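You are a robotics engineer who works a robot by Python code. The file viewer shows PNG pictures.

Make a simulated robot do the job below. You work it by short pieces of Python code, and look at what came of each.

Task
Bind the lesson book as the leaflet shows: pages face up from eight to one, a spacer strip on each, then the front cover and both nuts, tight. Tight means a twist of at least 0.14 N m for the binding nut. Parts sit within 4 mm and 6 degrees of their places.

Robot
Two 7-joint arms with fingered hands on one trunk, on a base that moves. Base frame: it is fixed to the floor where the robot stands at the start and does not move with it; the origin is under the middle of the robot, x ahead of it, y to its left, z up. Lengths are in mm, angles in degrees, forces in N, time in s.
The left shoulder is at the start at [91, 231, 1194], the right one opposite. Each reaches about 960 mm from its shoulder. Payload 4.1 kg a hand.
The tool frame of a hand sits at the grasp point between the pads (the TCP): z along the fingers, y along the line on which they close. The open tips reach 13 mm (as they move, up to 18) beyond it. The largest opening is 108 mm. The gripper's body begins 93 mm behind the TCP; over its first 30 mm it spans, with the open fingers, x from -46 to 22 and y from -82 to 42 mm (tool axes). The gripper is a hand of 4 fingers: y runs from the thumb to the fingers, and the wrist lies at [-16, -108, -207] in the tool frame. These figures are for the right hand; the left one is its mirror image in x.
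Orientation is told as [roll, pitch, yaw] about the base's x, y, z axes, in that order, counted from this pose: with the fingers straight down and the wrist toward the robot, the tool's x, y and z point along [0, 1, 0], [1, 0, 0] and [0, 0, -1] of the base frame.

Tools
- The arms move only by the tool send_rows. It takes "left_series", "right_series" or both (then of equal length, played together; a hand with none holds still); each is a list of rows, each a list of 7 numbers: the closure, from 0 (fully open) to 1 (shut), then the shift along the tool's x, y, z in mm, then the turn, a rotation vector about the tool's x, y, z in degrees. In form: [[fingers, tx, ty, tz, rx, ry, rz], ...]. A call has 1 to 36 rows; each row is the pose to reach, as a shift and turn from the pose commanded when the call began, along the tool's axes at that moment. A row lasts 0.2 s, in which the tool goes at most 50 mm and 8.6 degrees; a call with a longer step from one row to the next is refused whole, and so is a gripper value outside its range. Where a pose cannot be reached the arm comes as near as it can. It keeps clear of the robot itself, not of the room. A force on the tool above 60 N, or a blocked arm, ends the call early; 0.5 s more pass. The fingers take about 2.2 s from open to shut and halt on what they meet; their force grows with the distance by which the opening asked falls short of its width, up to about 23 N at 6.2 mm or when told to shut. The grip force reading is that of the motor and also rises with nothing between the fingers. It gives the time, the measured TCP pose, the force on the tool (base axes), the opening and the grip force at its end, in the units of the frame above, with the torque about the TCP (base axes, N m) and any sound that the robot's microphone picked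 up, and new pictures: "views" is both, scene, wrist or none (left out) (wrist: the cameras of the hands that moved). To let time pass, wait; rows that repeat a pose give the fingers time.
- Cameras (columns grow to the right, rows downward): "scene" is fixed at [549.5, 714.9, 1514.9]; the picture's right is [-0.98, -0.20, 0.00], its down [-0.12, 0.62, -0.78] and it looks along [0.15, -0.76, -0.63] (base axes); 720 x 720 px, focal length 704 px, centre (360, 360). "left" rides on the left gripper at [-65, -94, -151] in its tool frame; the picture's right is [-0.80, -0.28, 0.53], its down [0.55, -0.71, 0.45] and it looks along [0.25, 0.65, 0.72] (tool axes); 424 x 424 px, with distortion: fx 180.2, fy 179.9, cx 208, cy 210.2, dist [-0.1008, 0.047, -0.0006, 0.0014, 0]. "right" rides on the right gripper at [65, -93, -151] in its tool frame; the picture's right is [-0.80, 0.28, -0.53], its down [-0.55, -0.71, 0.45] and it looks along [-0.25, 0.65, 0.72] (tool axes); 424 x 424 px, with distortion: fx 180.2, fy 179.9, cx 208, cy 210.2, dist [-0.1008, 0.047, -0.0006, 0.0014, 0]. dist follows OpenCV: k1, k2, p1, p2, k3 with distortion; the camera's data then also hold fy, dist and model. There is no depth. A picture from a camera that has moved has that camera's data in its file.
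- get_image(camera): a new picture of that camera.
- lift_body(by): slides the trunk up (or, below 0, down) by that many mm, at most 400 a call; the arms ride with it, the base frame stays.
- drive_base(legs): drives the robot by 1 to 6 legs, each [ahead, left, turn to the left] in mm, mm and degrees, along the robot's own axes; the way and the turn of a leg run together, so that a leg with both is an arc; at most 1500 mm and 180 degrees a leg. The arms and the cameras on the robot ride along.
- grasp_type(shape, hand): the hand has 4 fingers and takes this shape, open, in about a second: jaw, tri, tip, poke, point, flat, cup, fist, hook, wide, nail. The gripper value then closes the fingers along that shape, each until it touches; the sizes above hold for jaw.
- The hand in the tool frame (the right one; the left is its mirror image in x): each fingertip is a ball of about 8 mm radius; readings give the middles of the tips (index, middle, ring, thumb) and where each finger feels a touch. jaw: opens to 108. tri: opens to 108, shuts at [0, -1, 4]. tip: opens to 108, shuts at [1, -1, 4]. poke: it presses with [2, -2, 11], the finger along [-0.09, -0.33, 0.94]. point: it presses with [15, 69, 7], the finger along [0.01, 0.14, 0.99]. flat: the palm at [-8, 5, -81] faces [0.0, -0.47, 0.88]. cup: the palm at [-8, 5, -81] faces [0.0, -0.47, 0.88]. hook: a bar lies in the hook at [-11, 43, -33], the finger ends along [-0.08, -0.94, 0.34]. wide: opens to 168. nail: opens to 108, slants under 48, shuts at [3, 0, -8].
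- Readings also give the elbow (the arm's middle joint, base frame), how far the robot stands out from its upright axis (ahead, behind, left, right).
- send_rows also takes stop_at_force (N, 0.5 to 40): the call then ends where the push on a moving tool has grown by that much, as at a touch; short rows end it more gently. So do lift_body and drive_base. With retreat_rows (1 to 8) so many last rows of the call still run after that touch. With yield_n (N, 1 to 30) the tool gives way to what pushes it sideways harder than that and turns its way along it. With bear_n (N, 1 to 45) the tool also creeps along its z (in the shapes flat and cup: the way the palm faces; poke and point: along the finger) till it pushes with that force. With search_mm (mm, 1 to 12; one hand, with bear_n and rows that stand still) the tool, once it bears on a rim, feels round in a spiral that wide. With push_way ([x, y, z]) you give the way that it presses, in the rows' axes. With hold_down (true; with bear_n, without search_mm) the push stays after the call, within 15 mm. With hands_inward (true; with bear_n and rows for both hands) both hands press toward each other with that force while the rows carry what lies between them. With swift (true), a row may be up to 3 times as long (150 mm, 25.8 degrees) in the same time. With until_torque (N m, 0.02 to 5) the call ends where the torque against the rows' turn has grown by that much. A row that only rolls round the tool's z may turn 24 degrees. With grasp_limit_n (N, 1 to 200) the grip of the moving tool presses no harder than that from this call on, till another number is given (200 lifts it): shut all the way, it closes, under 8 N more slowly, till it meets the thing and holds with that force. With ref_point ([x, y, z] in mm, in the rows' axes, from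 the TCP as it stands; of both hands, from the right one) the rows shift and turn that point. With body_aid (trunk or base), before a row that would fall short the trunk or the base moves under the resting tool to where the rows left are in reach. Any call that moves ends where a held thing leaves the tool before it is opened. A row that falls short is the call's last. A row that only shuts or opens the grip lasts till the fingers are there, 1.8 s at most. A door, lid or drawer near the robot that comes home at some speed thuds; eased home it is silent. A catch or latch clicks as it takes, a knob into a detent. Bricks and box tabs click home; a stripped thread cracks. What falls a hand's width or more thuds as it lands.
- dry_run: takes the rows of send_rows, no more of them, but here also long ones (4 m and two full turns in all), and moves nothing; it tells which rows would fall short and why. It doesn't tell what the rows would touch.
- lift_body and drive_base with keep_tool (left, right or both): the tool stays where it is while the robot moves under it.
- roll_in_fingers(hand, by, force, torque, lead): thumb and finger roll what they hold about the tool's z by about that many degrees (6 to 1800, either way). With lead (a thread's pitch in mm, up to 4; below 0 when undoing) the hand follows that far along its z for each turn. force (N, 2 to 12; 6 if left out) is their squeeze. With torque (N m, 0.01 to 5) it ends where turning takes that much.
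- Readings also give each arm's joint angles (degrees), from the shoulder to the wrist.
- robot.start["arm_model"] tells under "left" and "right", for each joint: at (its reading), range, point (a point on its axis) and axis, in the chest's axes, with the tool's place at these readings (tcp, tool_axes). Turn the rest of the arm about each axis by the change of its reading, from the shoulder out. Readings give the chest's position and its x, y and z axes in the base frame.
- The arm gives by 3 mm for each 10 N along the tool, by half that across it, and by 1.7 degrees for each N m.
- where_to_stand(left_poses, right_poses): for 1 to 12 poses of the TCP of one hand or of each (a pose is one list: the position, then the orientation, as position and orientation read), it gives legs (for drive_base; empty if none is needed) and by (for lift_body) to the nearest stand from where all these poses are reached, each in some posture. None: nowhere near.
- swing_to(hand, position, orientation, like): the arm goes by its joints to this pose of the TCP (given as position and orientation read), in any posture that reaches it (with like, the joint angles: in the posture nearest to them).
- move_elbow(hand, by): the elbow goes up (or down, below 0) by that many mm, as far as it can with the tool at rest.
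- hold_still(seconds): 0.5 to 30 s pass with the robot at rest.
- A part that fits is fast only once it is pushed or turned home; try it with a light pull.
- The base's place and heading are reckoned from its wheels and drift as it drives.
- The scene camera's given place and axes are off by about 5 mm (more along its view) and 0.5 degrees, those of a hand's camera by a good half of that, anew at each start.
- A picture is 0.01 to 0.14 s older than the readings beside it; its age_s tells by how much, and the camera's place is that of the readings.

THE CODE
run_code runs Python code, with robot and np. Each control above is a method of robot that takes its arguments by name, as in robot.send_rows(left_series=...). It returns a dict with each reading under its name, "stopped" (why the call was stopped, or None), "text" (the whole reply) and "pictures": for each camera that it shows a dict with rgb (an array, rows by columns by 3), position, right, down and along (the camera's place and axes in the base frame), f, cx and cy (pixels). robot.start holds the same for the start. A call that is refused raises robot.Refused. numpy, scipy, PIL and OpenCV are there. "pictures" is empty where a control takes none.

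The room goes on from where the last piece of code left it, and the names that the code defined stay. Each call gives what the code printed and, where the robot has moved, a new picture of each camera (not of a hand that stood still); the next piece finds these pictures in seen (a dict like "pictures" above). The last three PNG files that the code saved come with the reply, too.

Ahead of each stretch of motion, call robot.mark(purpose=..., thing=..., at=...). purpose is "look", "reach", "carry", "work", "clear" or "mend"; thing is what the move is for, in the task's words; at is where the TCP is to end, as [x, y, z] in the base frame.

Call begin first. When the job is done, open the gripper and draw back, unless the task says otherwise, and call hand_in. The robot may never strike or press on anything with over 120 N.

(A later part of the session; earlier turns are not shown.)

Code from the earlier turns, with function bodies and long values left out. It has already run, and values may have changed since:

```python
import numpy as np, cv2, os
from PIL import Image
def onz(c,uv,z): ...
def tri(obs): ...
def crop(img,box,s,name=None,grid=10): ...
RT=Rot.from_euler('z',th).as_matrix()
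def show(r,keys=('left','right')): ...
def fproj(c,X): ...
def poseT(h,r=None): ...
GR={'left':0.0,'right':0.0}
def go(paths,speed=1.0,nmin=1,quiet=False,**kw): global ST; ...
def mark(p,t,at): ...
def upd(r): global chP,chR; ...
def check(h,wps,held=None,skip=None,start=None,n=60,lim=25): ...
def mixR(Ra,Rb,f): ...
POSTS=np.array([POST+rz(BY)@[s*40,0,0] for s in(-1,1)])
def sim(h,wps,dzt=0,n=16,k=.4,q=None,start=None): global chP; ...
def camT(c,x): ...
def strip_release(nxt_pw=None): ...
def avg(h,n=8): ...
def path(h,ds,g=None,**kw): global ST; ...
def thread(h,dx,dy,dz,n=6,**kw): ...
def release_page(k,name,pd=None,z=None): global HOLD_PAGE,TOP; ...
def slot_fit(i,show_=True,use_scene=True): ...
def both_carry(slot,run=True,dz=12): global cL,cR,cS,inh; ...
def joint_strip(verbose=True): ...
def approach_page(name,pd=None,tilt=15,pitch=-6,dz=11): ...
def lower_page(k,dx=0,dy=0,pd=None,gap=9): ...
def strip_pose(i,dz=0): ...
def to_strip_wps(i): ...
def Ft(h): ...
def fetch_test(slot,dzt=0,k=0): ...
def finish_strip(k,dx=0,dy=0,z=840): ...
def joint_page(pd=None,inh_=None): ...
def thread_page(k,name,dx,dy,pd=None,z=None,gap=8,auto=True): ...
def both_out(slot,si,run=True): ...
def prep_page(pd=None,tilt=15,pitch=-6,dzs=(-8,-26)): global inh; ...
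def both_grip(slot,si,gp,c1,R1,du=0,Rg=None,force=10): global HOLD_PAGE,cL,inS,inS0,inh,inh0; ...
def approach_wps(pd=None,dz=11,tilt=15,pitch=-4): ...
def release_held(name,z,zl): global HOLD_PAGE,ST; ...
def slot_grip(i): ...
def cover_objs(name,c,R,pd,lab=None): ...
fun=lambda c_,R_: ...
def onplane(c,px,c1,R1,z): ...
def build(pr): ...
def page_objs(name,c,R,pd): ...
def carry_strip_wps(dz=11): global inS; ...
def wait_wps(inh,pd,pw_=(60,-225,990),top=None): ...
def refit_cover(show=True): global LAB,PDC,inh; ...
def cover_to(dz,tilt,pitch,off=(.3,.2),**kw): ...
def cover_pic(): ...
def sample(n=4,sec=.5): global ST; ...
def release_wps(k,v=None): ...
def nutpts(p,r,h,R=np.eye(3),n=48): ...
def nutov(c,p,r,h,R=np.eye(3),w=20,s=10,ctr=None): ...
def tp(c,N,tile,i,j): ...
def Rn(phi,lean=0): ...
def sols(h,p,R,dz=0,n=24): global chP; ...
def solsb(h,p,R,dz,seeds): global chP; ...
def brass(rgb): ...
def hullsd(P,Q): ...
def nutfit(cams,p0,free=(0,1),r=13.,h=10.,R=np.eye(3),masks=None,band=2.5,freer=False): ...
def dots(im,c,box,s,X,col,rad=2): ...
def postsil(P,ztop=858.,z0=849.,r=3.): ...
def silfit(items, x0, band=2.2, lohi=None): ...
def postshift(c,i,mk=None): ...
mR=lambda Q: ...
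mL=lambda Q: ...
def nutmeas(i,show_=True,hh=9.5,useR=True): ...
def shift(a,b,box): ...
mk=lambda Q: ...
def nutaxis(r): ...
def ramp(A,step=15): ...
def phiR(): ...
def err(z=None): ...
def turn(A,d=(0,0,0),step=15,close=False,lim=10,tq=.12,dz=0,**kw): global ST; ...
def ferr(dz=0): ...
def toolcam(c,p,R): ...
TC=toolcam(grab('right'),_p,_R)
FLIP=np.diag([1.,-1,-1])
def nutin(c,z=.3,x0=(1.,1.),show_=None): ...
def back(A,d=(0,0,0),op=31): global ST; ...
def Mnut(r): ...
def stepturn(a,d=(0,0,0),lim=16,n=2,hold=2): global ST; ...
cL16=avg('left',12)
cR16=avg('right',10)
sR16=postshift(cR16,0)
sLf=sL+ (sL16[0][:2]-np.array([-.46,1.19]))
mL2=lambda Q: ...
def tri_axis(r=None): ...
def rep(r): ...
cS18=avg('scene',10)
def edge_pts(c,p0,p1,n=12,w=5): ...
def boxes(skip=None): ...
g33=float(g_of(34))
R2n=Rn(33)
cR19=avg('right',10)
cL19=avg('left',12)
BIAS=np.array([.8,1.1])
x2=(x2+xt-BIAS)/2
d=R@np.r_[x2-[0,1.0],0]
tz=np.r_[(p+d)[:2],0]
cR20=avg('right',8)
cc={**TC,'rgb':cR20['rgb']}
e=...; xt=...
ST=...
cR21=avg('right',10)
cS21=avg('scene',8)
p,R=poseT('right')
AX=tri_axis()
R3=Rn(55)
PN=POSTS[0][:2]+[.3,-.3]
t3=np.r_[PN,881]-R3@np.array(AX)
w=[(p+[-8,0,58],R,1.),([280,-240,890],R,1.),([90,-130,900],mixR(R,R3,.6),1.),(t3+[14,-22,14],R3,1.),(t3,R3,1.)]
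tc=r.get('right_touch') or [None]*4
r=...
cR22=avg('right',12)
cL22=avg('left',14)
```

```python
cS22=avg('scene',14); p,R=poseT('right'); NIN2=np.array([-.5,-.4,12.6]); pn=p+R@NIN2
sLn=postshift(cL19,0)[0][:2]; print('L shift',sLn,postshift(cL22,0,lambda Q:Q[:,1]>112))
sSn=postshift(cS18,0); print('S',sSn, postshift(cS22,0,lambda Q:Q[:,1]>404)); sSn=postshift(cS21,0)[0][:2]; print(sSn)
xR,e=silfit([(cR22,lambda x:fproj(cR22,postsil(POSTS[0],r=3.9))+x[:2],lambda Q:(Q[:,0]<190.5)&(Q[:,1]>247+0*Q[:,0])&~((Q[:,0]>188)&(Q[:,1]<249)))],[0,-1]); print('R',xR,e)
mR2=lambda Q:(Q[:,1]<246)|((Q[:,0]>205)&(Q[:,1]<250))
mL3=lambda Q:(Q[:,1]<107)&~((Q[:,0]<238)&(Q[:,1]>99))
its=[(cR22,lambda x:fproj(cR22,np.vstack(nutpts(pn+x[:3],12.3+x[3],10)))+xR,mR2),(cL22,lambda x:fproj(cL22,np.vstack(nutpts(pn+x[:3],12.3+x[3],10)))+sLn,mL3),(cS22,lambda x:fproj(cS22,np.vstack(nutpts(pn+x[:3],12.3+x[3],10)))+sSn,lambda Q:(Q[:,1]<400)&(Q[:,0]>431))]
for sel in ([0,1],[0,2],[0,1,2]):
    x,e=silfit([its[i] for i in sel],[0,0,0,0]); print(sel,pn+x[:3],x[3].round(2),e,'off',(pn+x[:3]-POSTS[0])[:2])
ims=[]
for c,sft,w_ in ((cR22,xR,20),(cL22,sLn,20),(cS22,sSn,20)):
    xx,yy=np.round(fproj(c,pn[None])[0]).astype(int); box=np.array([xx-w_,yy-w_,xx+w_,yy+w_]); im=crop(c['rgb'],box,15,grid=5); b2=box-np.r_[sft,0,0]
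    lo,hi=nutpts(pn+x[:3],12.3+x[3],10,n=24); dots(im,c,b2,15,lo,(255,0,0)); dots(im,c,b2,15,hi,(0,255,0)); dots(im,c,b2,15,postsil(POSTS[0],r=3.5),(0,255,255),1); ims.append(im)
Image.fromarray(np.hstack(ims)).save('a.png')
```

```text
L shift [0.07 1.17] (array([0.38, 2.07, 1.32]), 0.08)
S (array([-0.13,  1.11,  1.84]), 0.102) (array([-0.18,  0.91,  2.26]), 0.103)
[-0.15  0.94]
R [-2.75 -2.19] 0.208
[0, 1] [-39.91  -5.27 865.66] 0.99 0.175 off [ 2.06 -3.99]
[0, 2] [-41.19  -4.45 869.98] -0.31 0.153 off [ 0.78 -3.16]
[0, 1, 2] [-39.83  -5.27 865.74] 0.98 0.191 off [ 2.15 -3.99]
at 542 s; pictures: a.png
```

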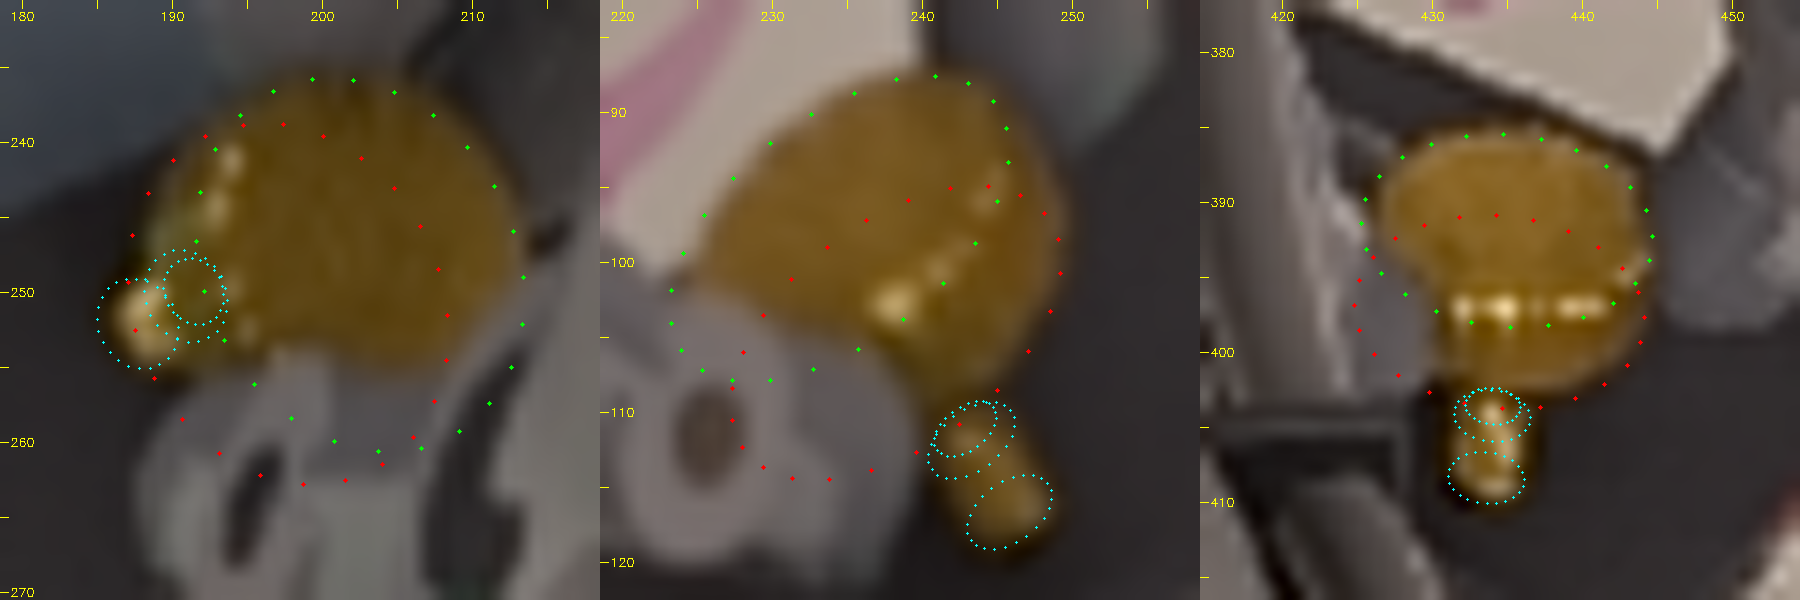

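```python
obs=[(cR22,np.array([203.4,247.2]),np.array([-1.9,-1.8])),(cL22,np.array([234.8,97.3]),sLn),(cS22,np.array([435.2,391.1]),sSn)]
for z in (875,877,879): print(z,[(onz(c,px-s_,z)-POSTS[0])[:2].round(1).tolist() for c,px,s_ in obs])
X,e=tri([(c,px-s_) for c,px,s_ in obs]); print(X,(X-POSTS[0])[:2],e)
# the same reading for nut 1, which is known to sit on its post
for c,px,s_ in ((cL16,np.array([185.4,139.4]),sLf),(cR16,np.array([191.8,250.6]),sR16[0][:2])): print([(onz(c,px-s_,z)-POSTS[1])[:2].round(1).tolist() for z in (859,861)])
```

```text
875 [[3.0, -2.9], [1.5, -5.0], [2.9, -6.2]]
877 [[1.5, -2.9], [1.0, -2.1], [1.9, -4.2]]
879 [[0.0, -2.9], [0.5, 0.7], [0.9, -2.1]]
[-40.65  -4.28 877.19] [ 1.33 -3.  ] [array([0. , 0.1]), array([-0.5, -0.5]), array([-0. ,  0.5])]
[[1.9, -3.3], [0.3, -0.8]]
[[0.3, 0.0], [-0.7, -0.6]]
at 542 s; pictures: none, as the robot has not moved
```

```python
mark('carry','binding nut 2',np.r_[POSTS[0][:2],869])
r=path('right',[[-.8,1.8,-2],[-1.2,2.7,-5],[-1.2,2.7,-6.5]],stop_at_force=2.5)
def look2(z=None):
    cR_=avg('right',10); cL_=avg('left',12); cS_=avg('scene',12); p,R=poseT('right'); z=z or (p+R@NIN2)[2]; ims=[]
    for c,sft in ((cR_,np.array([-1.2,-2.])),(cL_,sLn),(cS_,sSn)):
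        pn=np.r_[POSTS[0][:2],z]; xx,yy=np.round(fproj(c,pn[None]+[0,0,3])[0]).astype(int); box=np.array([xx-20,yy-20,xx+20,yy+20]); im=crop(c['rgb'],box,15,grid=5); b2=box-np.r_[sft,0,0]
        lo,hi=nutpts(pn,12.3,10.3,n=24); dots(im,c,b2,15,lo,(255,0,0)); dots(im,c,b2,15,hi,(0,255,0)); dots(im,c,b2,15,postsil(POSTS[0],r=3.5)[:24],(0,255,255),1); ims.append(im)
    Image.fromarray(np.hstack(ims)).save('a.png'); print('model z',z); return cR_,cL_,cS_
cR23,cL23,cS23=look2()
```

```text
t 542.9 stopped: None
right T [-42.23   0.19 873.2 ] ori [0.2, 0.2, 13.7] F [-0.4, -0.1, -0.1] M [0.0, 0.01, -0.02] open 17.4 gf 5.8 q [80.1, 39.6, -118.4, 135.5, 14.6, -77.1, 122.8]
model z 860.5998044720477
at 543 s; pictures: scene, right, a.png
```

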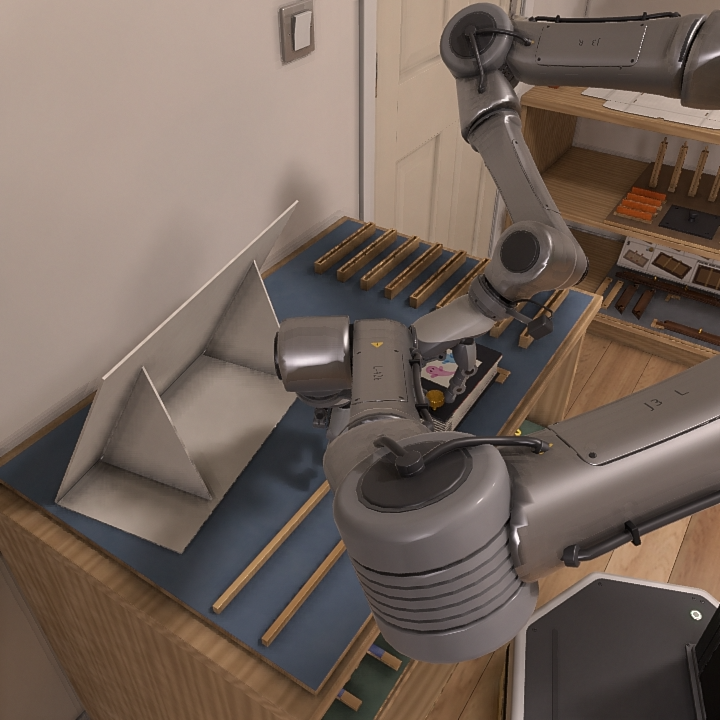

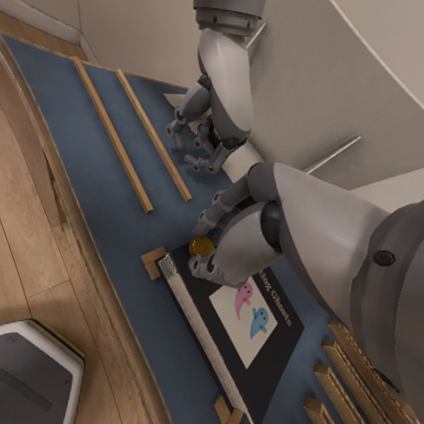

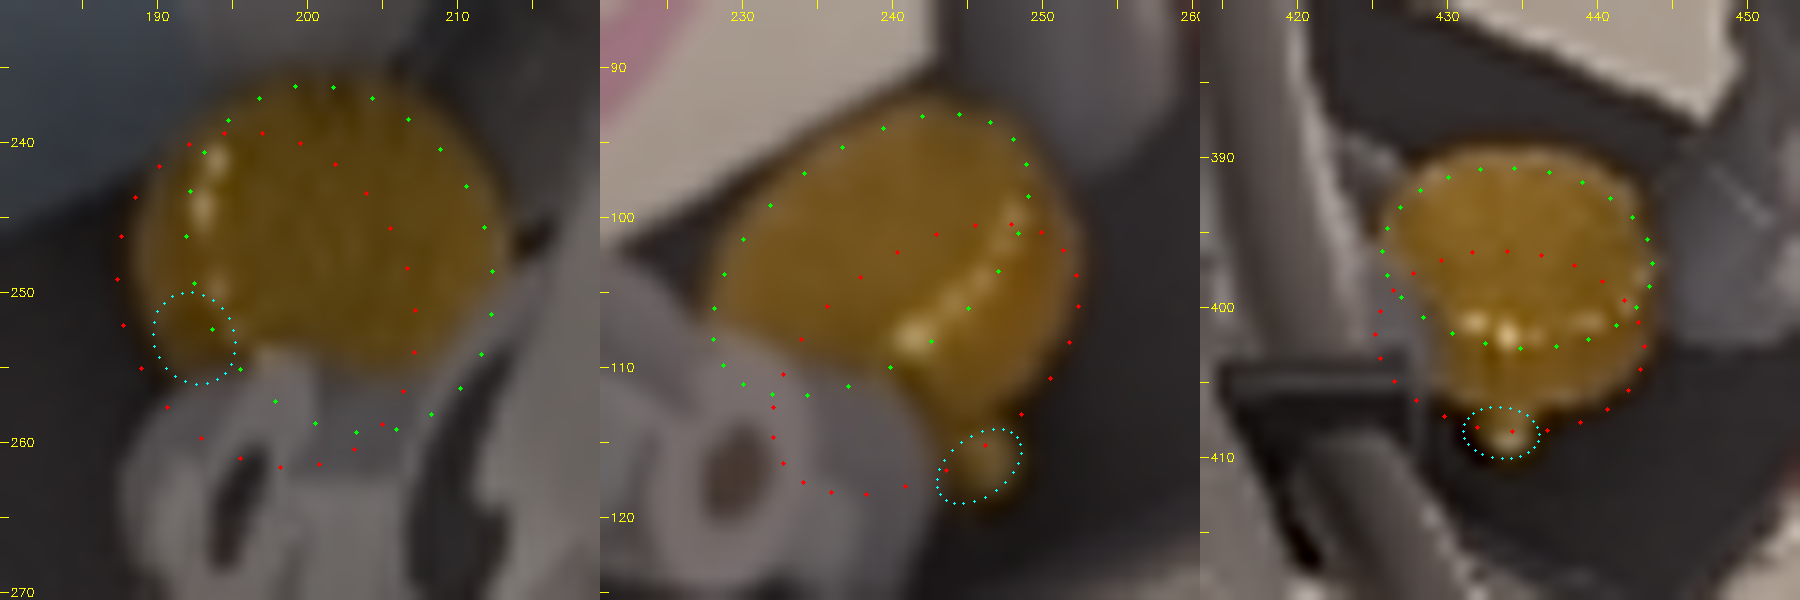

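```python
r=path('right',[[0,0,-1.3*k] for k in range(1,9)],stop_at_force=2.5); rep(r)
cR24,cL24,cS24=look2(856.5)
```

```text
t 544.6 stopped: stopped in row 6 (right hand): the force on the tool changed by as much as was asked; the commanded pose now lies on the row's line, as far along as the tool got
right T [-42.24   0.51 867.4 ] ori [0.2, 0.2, 13.7] F [0.0, -0.9, 1.3] M [0.01, -0.01, -0.04] open 16.9 gf 5.5 q [79.4, 39.4, -118.5, 134.8, 14.1, -77.0, 122.7]
t 544.6 stopped in row 6 (right hand): the force on the tool changed by as much as was asked; the commanded pose now lies on the row's line, as far along as the tool got phi 54.7 axis [-42.5   0.5 867.4] Mz -0.040 Ftool [-0.9 -0.2 -1.3] gf 5.5 open 16.9 ax [ 0.1 -0.2  0. ] [[7.6, 9.4, 4.8], [-6.4, 12.9, 4.3], None, [-0.5, -12.4, 2.6]] []
model z 856.5
at 545 s; pictures: scene, right, a.png
```

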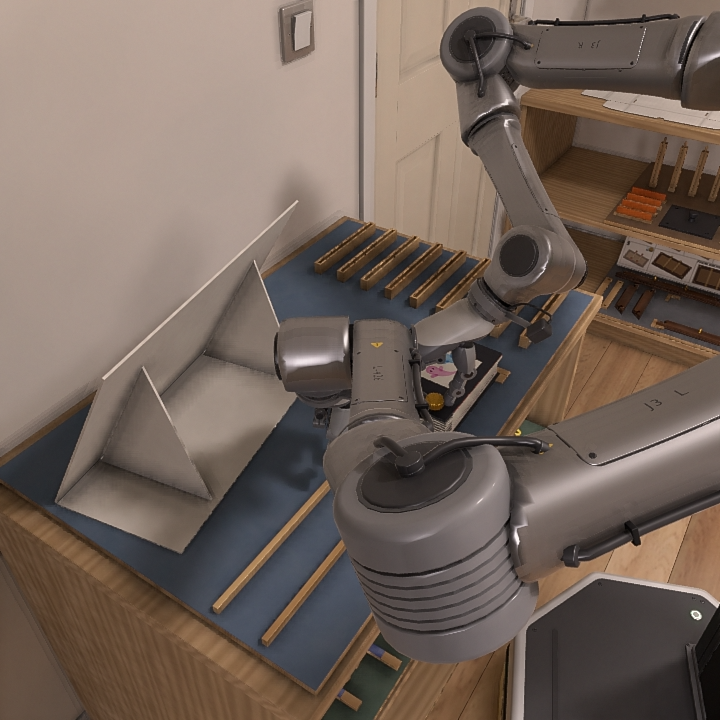

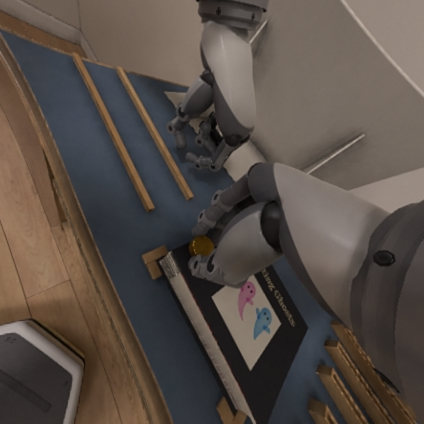

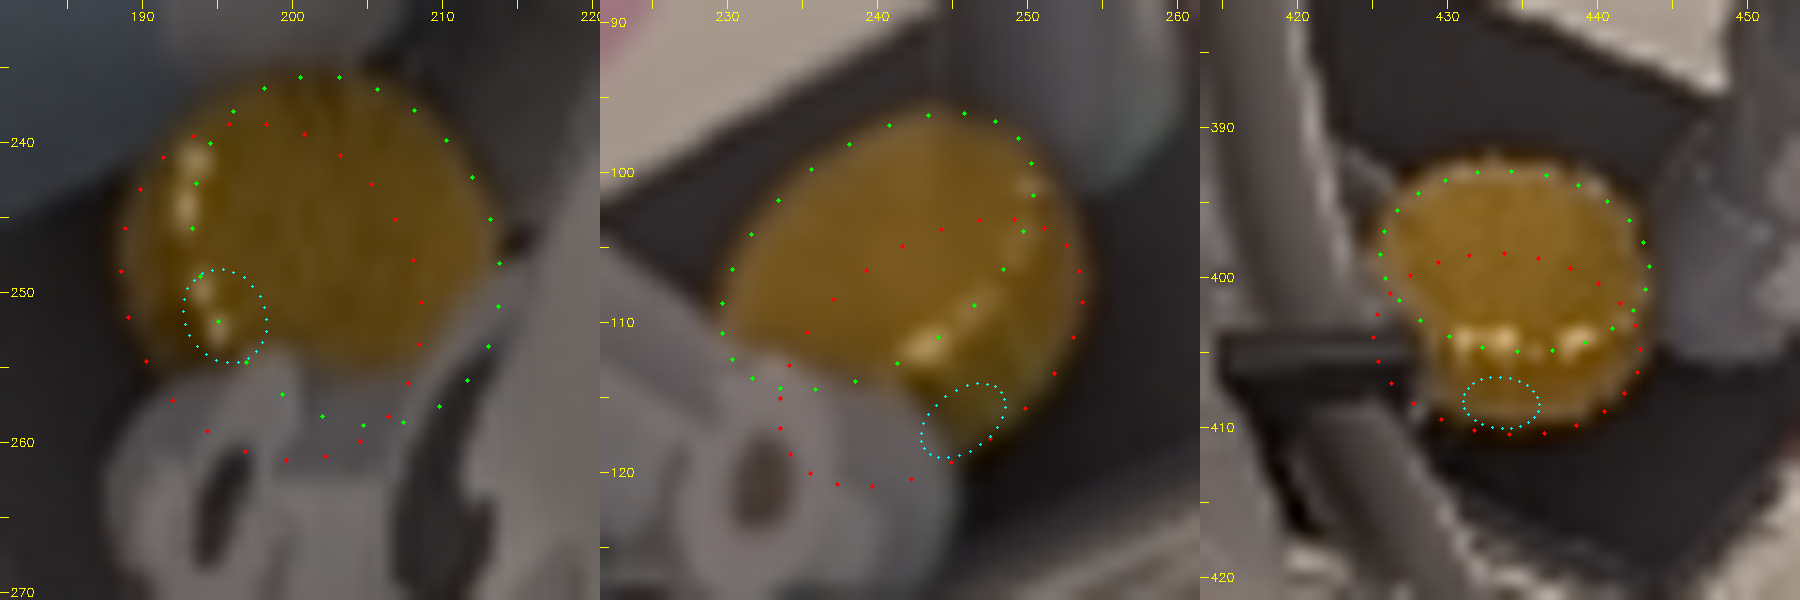

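```python
AX=[-.2,-.3,0.]
mark('work','binding nut 2',np.r_[POSTS[0][:2],867])
r=robot.send_rows(right_series=[[1.,0,0,0,0,0,a] for a in (0,0,3,9,16,23,30,37,43,47,48,48)],bear_n=3,until_torque=.12,ref_point=AX,grasp_limit_n=8); ST={**ST,**r}; upd(r); rep(r); print(np.round(r['right_joint angles']),r["right joints allow a turn about the tool's z of"])
cL25=avg('left',10); cS25=avg('scene',10)
r=path('right',[[0,0,1.5],[0,0,3]]+[[0,0,3.6]]*4); print('pull',RT.T@np.array(r['right_mean force']))
cL26=avg('left',10); cS26=avg('scene',10)
Image.fromarray(np.vstack([np.hstack([crop(c['rgb'],(220,88,265,133),11,grid=5) for c in (cL24,cL25,cL26)]),np.hstack([crop(c['rgb'],(412,378,457,423),11,grid=5) for c in (cS24,cS25,cS26)])])).save('a.png')
```

```text
t 547.5 None phi 102.8 axis [-41.9   0.3 867. ] Mz 0.049 Ftool [-0.6  1.8 -1.6] gf 8.2 open 18.1 ax [-0.4  0.2  0. ] [[6.9, 10.3, 4.4], [-7.3, 10.7, 3.8], None, [-0.5, -12.0, 3.8]] []
[  70.   28. -100.  130.   42. -112.  154.] [20.0, -250.0]
t 549.2 stopped: None
right T [-42.39   1.95 868.6 ] ori [-0.2, 0.0, -34.4] F [0.0, 0.2, -4.0] M [0.02, -0.02, 0.02] open 17.9 gf 8.1 q [69.5, 27.7, -99.8, 130.3, 41.8, -112.3, 154.5]
pull [ 0.3  -0.71 -3.11]
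at 549 s; pictures: scene, right, a.png
```

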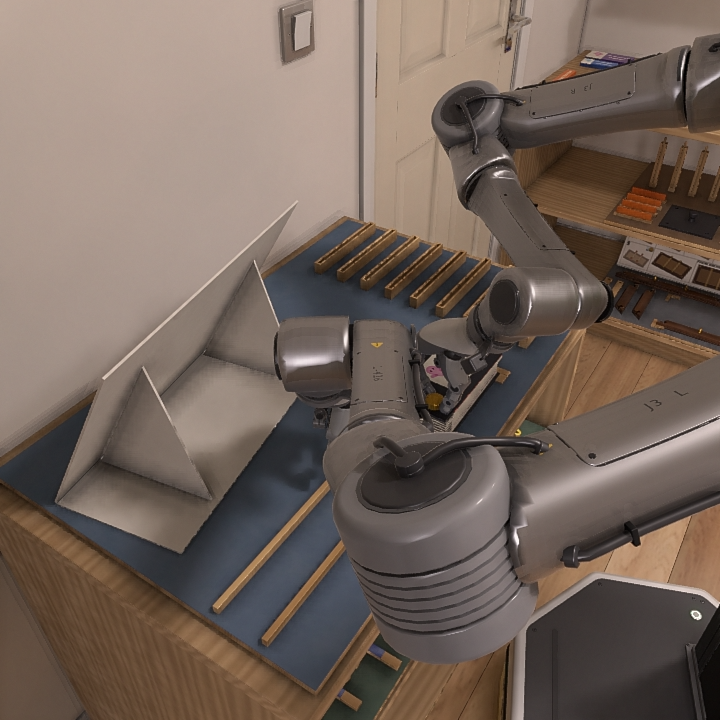

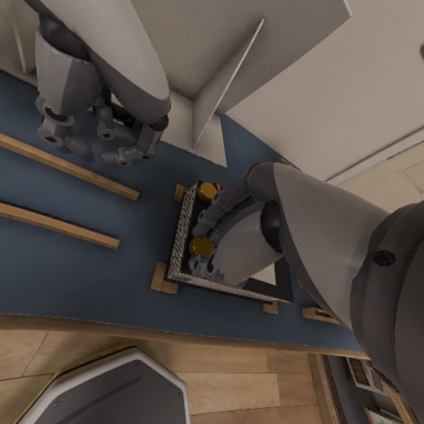

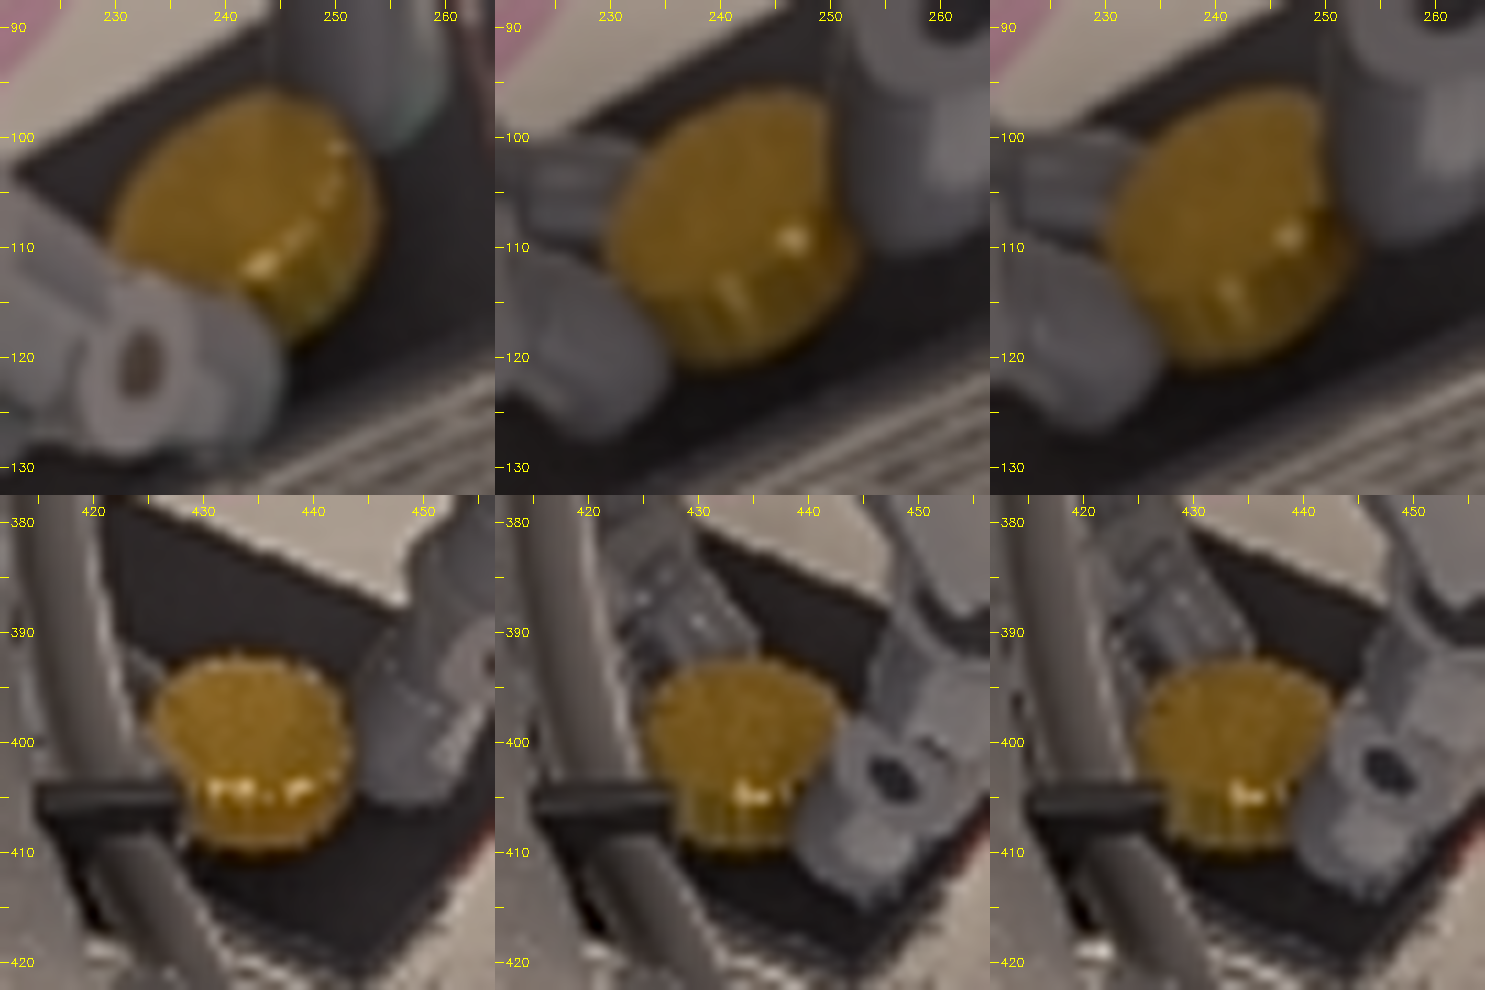

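```python
p,R=poseT('right')
w=[(np.r_[POSTS[0][:2],865],Rn(a),1.) for a in range(85,-86,-17)]; check('right',w,lim=60)
def corr(r,dz):
    p,R=poseT('right'); F=Ft('right')[:2]; e=np.array(tri_axis(r))-AX; d=.2*F*(np.linalg.norm(F)>2)+.4*(R@e)[:2]*(np.linalg.norm(e)>1.2); return np.r_[np.clip(d,-1.5,1.5),dz]
AX=[-.2,0.,0.]; SV=[]
r=back(phiR()+85,d=corr(ST,-2.6),op=30)
assert not r['stopped']
r=turn(180,close=True,lim=8,dz=.5); rep(r); SV.append(avg('scene',8))
if not r['stopped'] and np.abs(Ft('right')).max()<5:
    r=back(180,d=corr(r,0),op=30); r=turn(180,close=True,lim=8,dz=.5); rep(r); SV.append(avg('scene',8))
Image.fromarray(np.hstack([crop(c['rgb'],(412,378,457,423),11,grid=5) for c in [cS26]+SV])).save('a.png')
```

```text
clear: {('hand', 'table'): (48.1, np.float64(0.1), 0), ('hand', 'stack'): (2.0, np.float64(0.1), 0), ('hand', 'postN'): (-4.7, np.float64(0.58), 1), ('hand', 'postF'): (50.1, np.float64(0.98), 11)}
back t 553.0 None phi -85 axis [-40.6   0.6 866.2] open 29.7 q [  96.   32. -131.   92.  -20.   47.   50.] None
turn t 557.3 None phi 95 axis [-42.4   0.4 865.3] F [0.2 1.2 0.6] M [0.03, 0.0, 0.02] open 18.6 q [  73.   29. -105.  132.   38. -106.  151.] [[6.9, 10.8, 4.8], [-7.8, 11.4, 4.0], None, [-0.7, -12.2, 2.9]] []
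t 557.3 None phi 95.0 axis [-42.8   0.7 865.3] Mz 0.020 Ftool [ 1.2  0.  -0.6] gf 8.1 open 18.6 ax [ 0.1 -0.4  0. ] [[6.9, 10.8, 4.8], [-7.8, 11.4, 4.0], None, [-0.7, -12.2, 2.9]] []
back t 561.2 None phi -85 axis [-43.2   0.3 864.7] open 29.5 q [  96.   32. -131.   92.  -21.   47.   50.] None
turn t 565.7 None phi 95 axis [-40.7  -0.8 865.8] F [ 0.9 -0.7 -0.3] M [-0.02, -0.01, 0.03] open 18.2 q [  73.   29. -105.  132.   38. -106.  150.] [[5.5, 10.8, 4.5], [-7.2, 9.9, 3.4], None, [0.2, -12.5, 2.8]] []
t 565.7 None phi 94.8 axis [-41.4  -0.9 865.8] Mz 0.030 Ftool [-0.6  1.   0.3] gf 8.2 open 18.2 ax [-0.3 -0.7  0. ] [[5.5, 10.8, 4.5], [-7.2, 9.9, 3.4], None, [0.2, -12.5, 2.8]] []
at 566 s; pictures: scene, right, a.png
```

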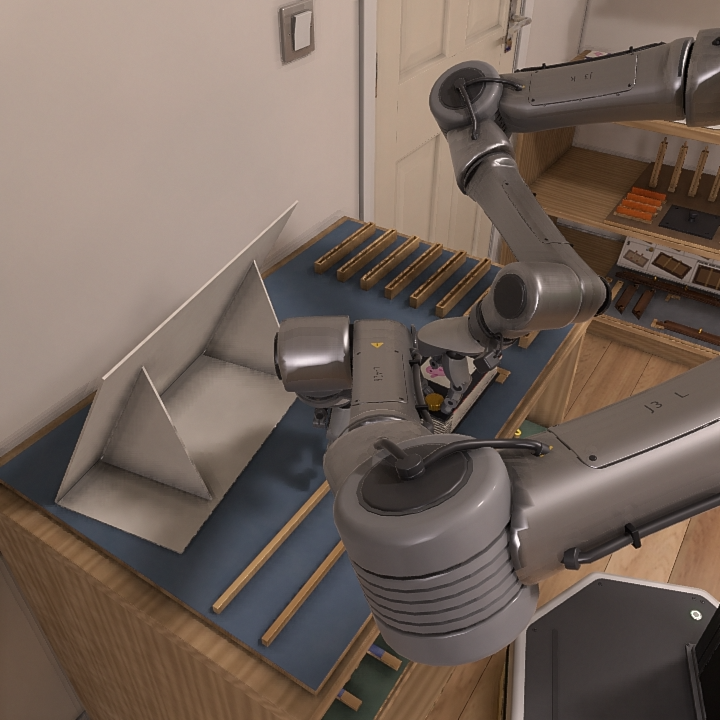

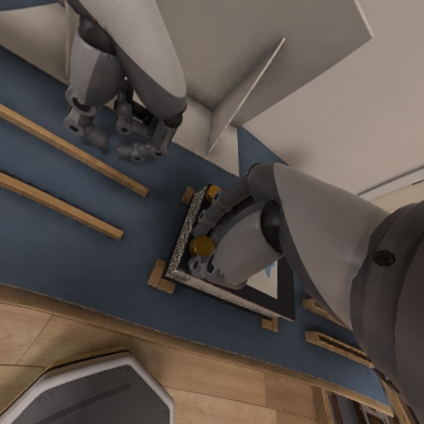

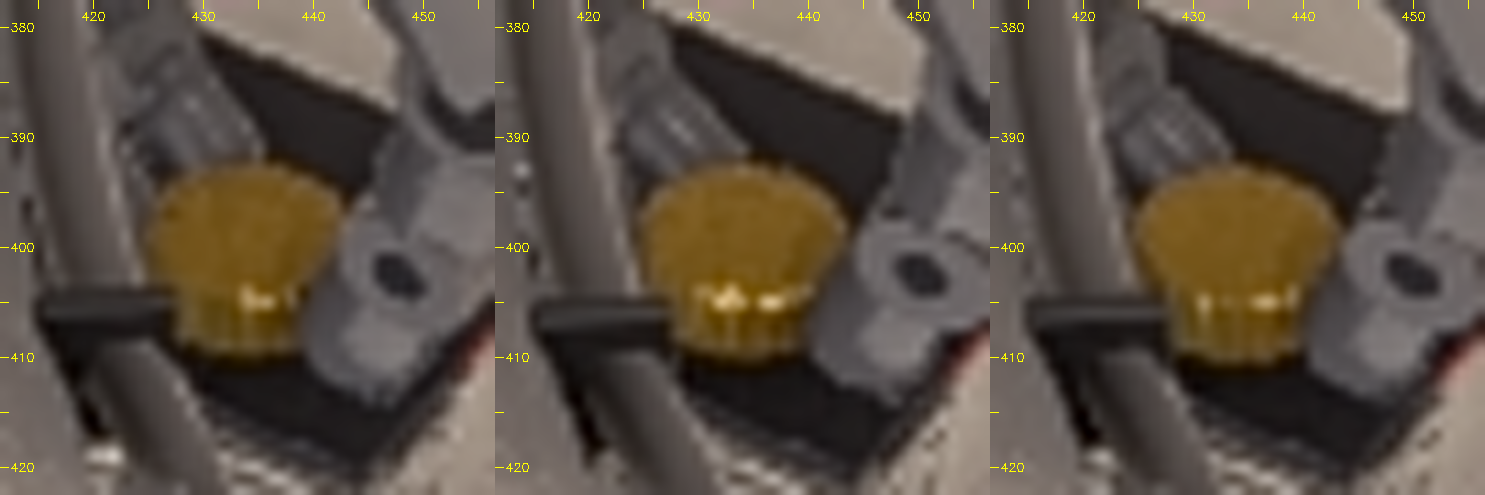

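```python
zs=[poseT('right')[0][2]]
for k in range(5):
    r=back(180,d=corr(r,0),op=30); zs.append(poseT('right')[0][2])
    if r['stopped'] or Ft('right')[2]>3: break
    r=turn(180,close=True,lim=8,dz=.5 if np.mean(zs[-2:])>863.6 else 0); print('   ax',np.round(tri_axis(),1)); SV.append(avg('scene',8)); zs.append(poseT('right')[0][2])
    if r['stopped'] or np.abs(Ft('right')).max()>5 or r['right_ft_torque'][2]>.1: break
Image.fromarray(np.hstack([crop(c['rgb'],(418,384,452,418),9,grid=5) for c in [cS26]+SV[-5:]])).save('a.png')
```

```text
back t 569.6 None phi -85 axis [-41.1  -0.8 865.4] open 27.7 q [  96.   32. -131.   92.  -20.   47.   50.] None
turn t 573.9 None phi 95 axis [-41.5   0.8 866.1] F [-1.4 -1.   0. ] M [-0.01, -0.03, 0.01] open 17.1 q [  72.   29. -105.  132.   38. -106.  150.] [[6.8, 11.3, 4.1], [-7.6, 10.6, 4.0], None, [0.3, -11.3, 3.0]] []
   ax [-0.   0.1  0. ]
back t 577.8 None phi -85 axis [-41.6   0.7 866.5] open 32.3 q [  96.   32. -131.   92.  -20.   47.   50.] None
turn t 582.3 None phi 95 axis [-40.7  -0.6 865.2] F [ 2.6  1.6 -0.2] M [0.04, 0.03, 0.04] open 17.4 q [  72.   29. -105.  132.   38. -107.  151.] [[6.8, 9.8, 4.3], [-7.6, 10.0, 4.2], None, [-0.1, -12.8, 3.2]] []
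   ax [-0.7 -0.2  0. ]
back t 586.2 None phi -85 axis [-39.9   1.8 865.4] open 30.6 q [  96.   32. -130.   92.  -22.   47.   51.] None
turn t 590.3 None phi 95 axis [-41.2  -0.9 864.9] F [-0.5 -4.8  0.3] M [-0.02, 0.05, 0.04] open 16.8 q [  74.   29. -106.  132.   38. -105.  151.] [[8.3, 10.9, 4.0], [-6.0, 9.5, 3.7], None, [1.7, -13.1, 3.1]] []
   ax [ 2.  -0.5  0. ]
back t 595.0 None phi -85 axis [-41.2   0.  864.3] open 28.9 q [  96.   32. -131.   92.  -21.   47.   51.] None
turn t 599.2 None phi 95 axis [-41.6  -0.5 864.1] F [-1.1  0.2  0.8] M [-0.03, 0.03, 0.04] open 16.9 q [  73.   29. -106.  132.   37. -105.  151.] [[7.3, 10.7, 3.9], [-6.4, 10.8, 4.1], None, [-1.3, -12.1, 2.5]] []
   ax [-0.2  0.4  0. ]
back t 603.3 None phi -85 axis [-41.4   0.4 862.7] open 30.5 q [  96.   32. -130.   92.  -22.   47.   51.] None
turn t 607.5 None phi 95 axis [-40.8   0.8 863.8] F [ 0.4 -1.3  0.2] M [-0.01, -0.01, 0.0] open 20.3 q [  75.   29. -106.  132.   40. -106.  152.] [[6.6, 10.6, 4.6], [-7.1, 11.1, 3.6], None, [-0.3, -11.6, 3.2]] []
   ax [-1.  -0.6  0. ]
at 608 s; pictures: scene, a.png
```

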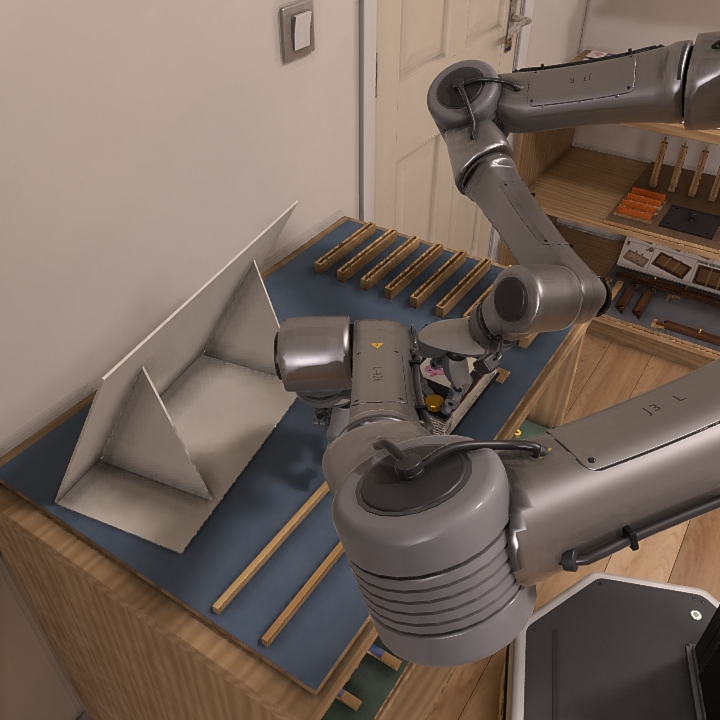

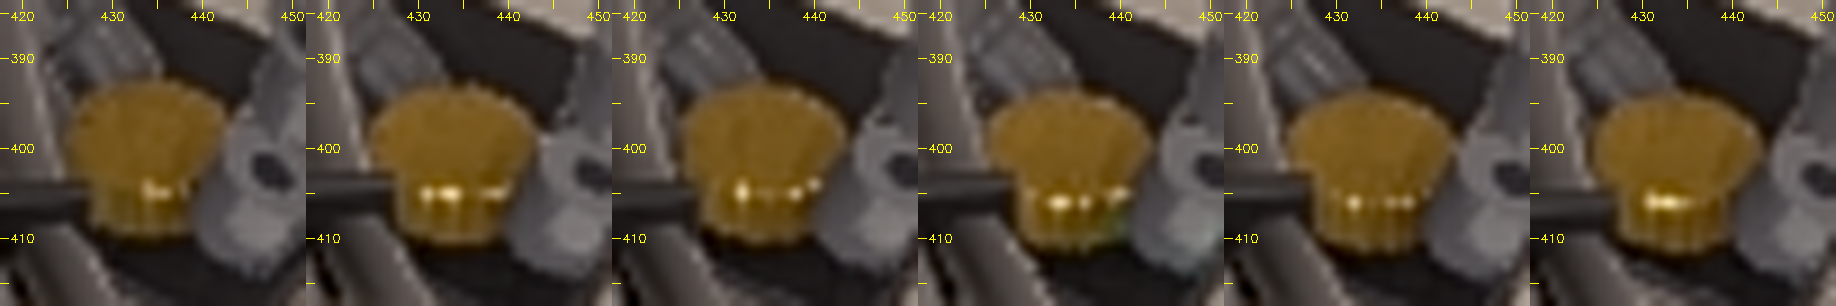

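```python
for k in range(4):
    r=back(180,d=corr(r,0),op=30); zs.append(poseT('right')[0][2])
    if r['stopped'] or Ft('right')[2]>3: break
    r=turn(180,close=True,lim=12,step=13,tq=.13,dz=.4 if np.mean(zs[-3:])>863.4 else 0); print('   ax',np.round(tri_axis(),1)); SV.append(avg('scene',8)); zs.append(poseT('right')[0][2])
    if r['stopped'] or np.abs(Ft('right')).max()>6 or r['right_ft_torque'][2]>.12: break
Image.fromarray(np.hstack([crop(c['rgb'],(418,384,452,418),9,grid=5) for c in [cS26]+SV[-4:]])).save('a.png')
```

```text
back t 611.5 None phi -85 axis [-41.    1.3 863.3] open 30.7 q [  95.   32. -130.   91.  -21.   48.   51.] None
turn t 616.0 None phi 95 axis [-41.5  -1.6 863.6] F [ 0.4 -3.   0.3] M [0.03, -0.03, 0.06] open 19.0 q [  74.   29. -106.  132.   39. -105.  152.] [[7.9, 11.2, 4.4], [-5.8, 10.5, 3.7], None, [0.2, -12.7, 2.6]] []
   ax [ 1.7 -0.8  0. ]
back t 619.9 None phi -85 axis [-41.3  -0.1 864.2] open 31.1 q [  96.   32. -130.   92.  -22.   48.   51.] None
turn t 624.6 stopped in row 14 (right hand): the torque grew by the amount asked; the commanded pose is now the measured one phi 29 axis [-41.5   1.2 865.3] F [-3.6  2.2 -0.4] M [0.01, -0.02, -0.05] open 18.8 q [  84.   45. -124.  132.    4.  -52.  107.] [[6.6, 9.8, 4.5], [-7.2, 10.9, 4.4], None, [-1.1, -12.4, 3.0]] []
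   ax [-0.9 -0.6  0. ]
at 625 s; pictures: scene, right, a.png
```

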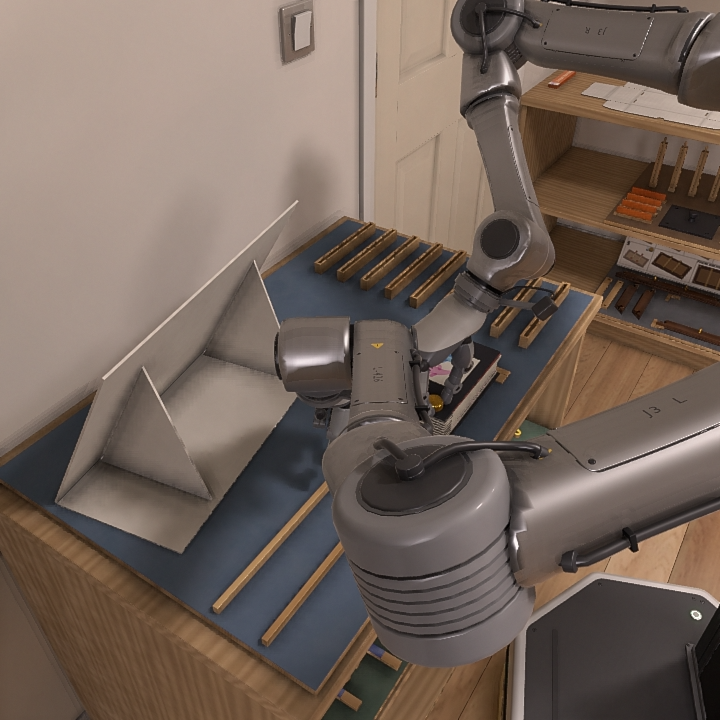

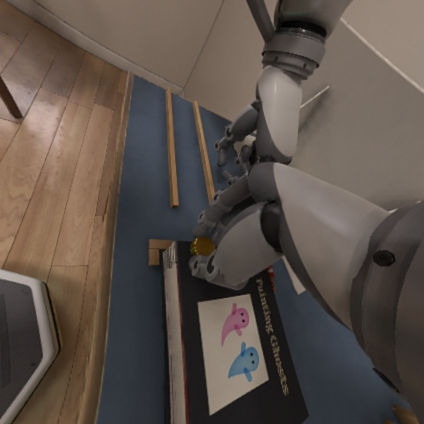

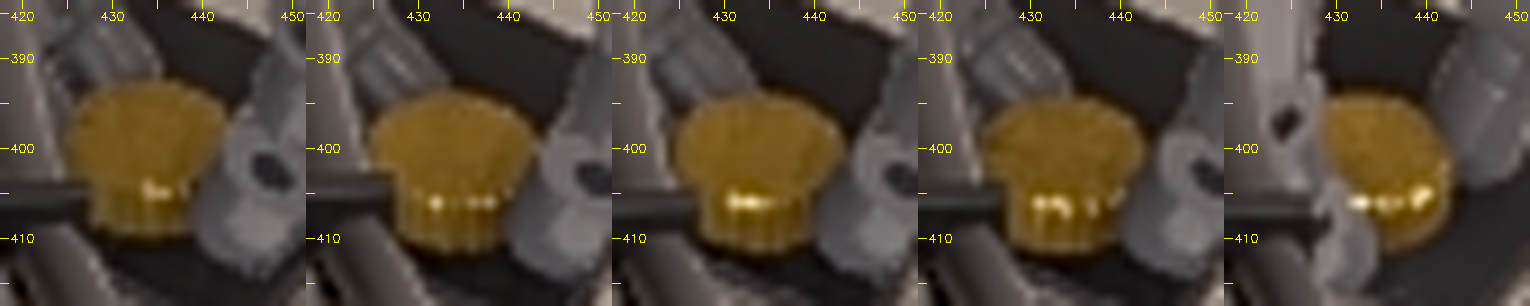

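```python
F=Ft('right'); r=turn(95-phiR(),d=np.r_[.25*F[:2],-1.0],step=7,lim=14,tq=.2); rep(r)
M=[Mnut(r)]
for k in range(2):
    r_=robot.hold_still(seconds=.5); ST={**ST,**r_}; M.append(Mnut(r_))
print(np.round(M,3),np.mean(M))
cL27=avg('left',12); Image.fromarray(np.hstack([crop(c['rgb'],(220,88,265,133),13,grid=5) for c in (cL26,cL27)])).save('a.png')
```

```text
turn t 628.1 stopped in row 9 (right hand): the torque grew by the amount asked; the commanded pose is now the measured one phi 77 axis [-42.3   3.5 862.3] F [-0.   3.9 -0.2] M [0.01, -0.05, 0.13] open 18.1 q [  79.   33. -112.  135.   28.  -94.  139.] [[4.8, 8.7, 2.9], [-8.1, 11.7, 3.6], None, [-1.1, -12.1, 1.7]] []
t 628.1 stopped in row 9 (right hand): the torque grew by the amount asked; the commanded pose is now the measured one phi 76.8 axis [-42.   -0.1 862.3] Mz 0.130 Ftool [3.8 0.9 0.2] gf 13.8 open 18.1 ax [-3.8 -0.5  0. ] [[4.8, 8.7, 2.9], [-8.1, 11.7, 3.6], None, [-1.1, -12.1, 1.7]] []
[0.13 0.14 0.17] 0.14643042070522808
at 629 s; pictures: scene, right, a.png
```

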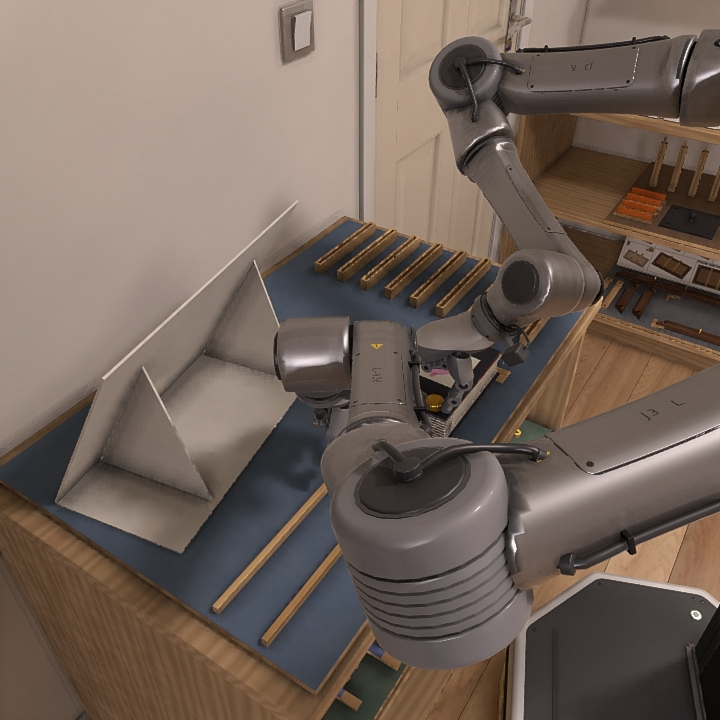

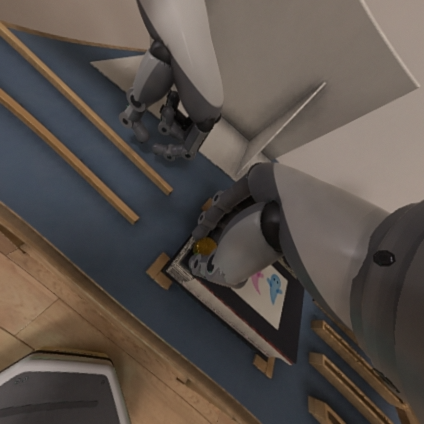

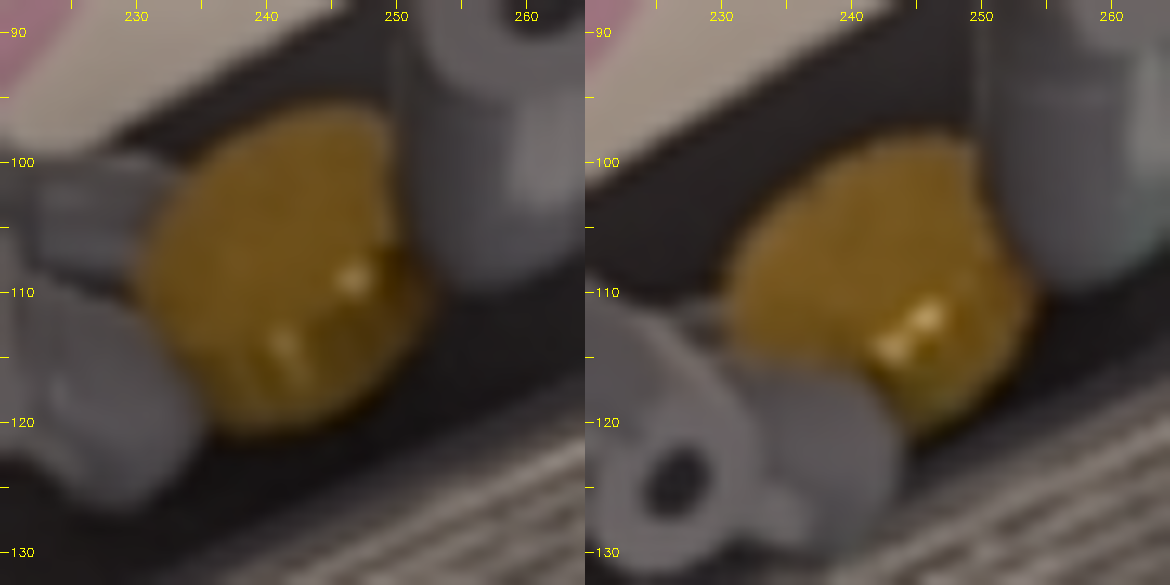

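```python
p,R=poseT('right'); a=p+R@np.array(AX); d=np.r_[np.array([-41.4,.2])-a[:2],.9]; print(d)
r=back(90,d=d,op=31)
r=robot.send_rows(right_series=[[1.,0,0,0,0,0,0]]*2,grasp_limit_n=17); ST={**ST,**r}; GR['right']=1.; rep(r); M0=Mnut(r)
AX=tri_axis()
r=robot.send_rows(right_series=[[1.,0,0,0,0,0,float(a)] for a in ramp(100,5)],ref_point=AX,until_torque=.21); ST={**ST,**r}; rep(r)
M=[Mnut(r)]
for k in range(3):
    r_=robot.hold_still(seconds=.5); ST={**ST,**r_}; M.append(Mnut(r_))
print(np.round(M,3),np.mean(M),r_.get('right_touch'))
cL28=avg('left',12); Image.fromarray(np.hstack([crop(c['rgb'],(220,88,265,133),13,grid=5) for c in (cL27,cL28)])).save('a.png')
```

```text
[ 1.2  -3.29  0.9 ]
back t 632.2 None phi -13 axis [-41.4  -1.  863.8] open 30.4 q [  91.   48. -129.  120.   -3.  -10.   81.] None
t 633.8 None phi -13.0 axis [-40.7  -0.8 863.6] Mz -0.060 Ftool [-0.3  0.9 -0. ] gf 11.6 open 20.0 ax [-0.5  0.2  0. ] [[7.8, 11.1, 3.7], [-5.5, 11.9, 3.9], None, [-1.2, -12.2, 3.4]] []
t 639.4 stopped in row 14 (right hand): the torque grew by the amount asked; the commanded pose is now the measured one phi 48.2 axis [-39.9  -0.9 864.3] Mz 0.199 Ftool [ 4.9 -0.3  0.2] gf 17.1 open 18.2 ax [-4.4  0.4  0. ] [[5.4, 10.5, 2.9], [-8.3, 13.7, 4.4], None, [-1.5, -11.2, 2.7]] []
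[0.2  0.19 0.15 0.1 ] 0.15953164709250522 [[6.9, 9.8, 4.3], [-8.4, 13.5, 4.1], None, [-1.2, -12.0, 3.2]]
at 641 s; pictures: scene, right, a.png
```

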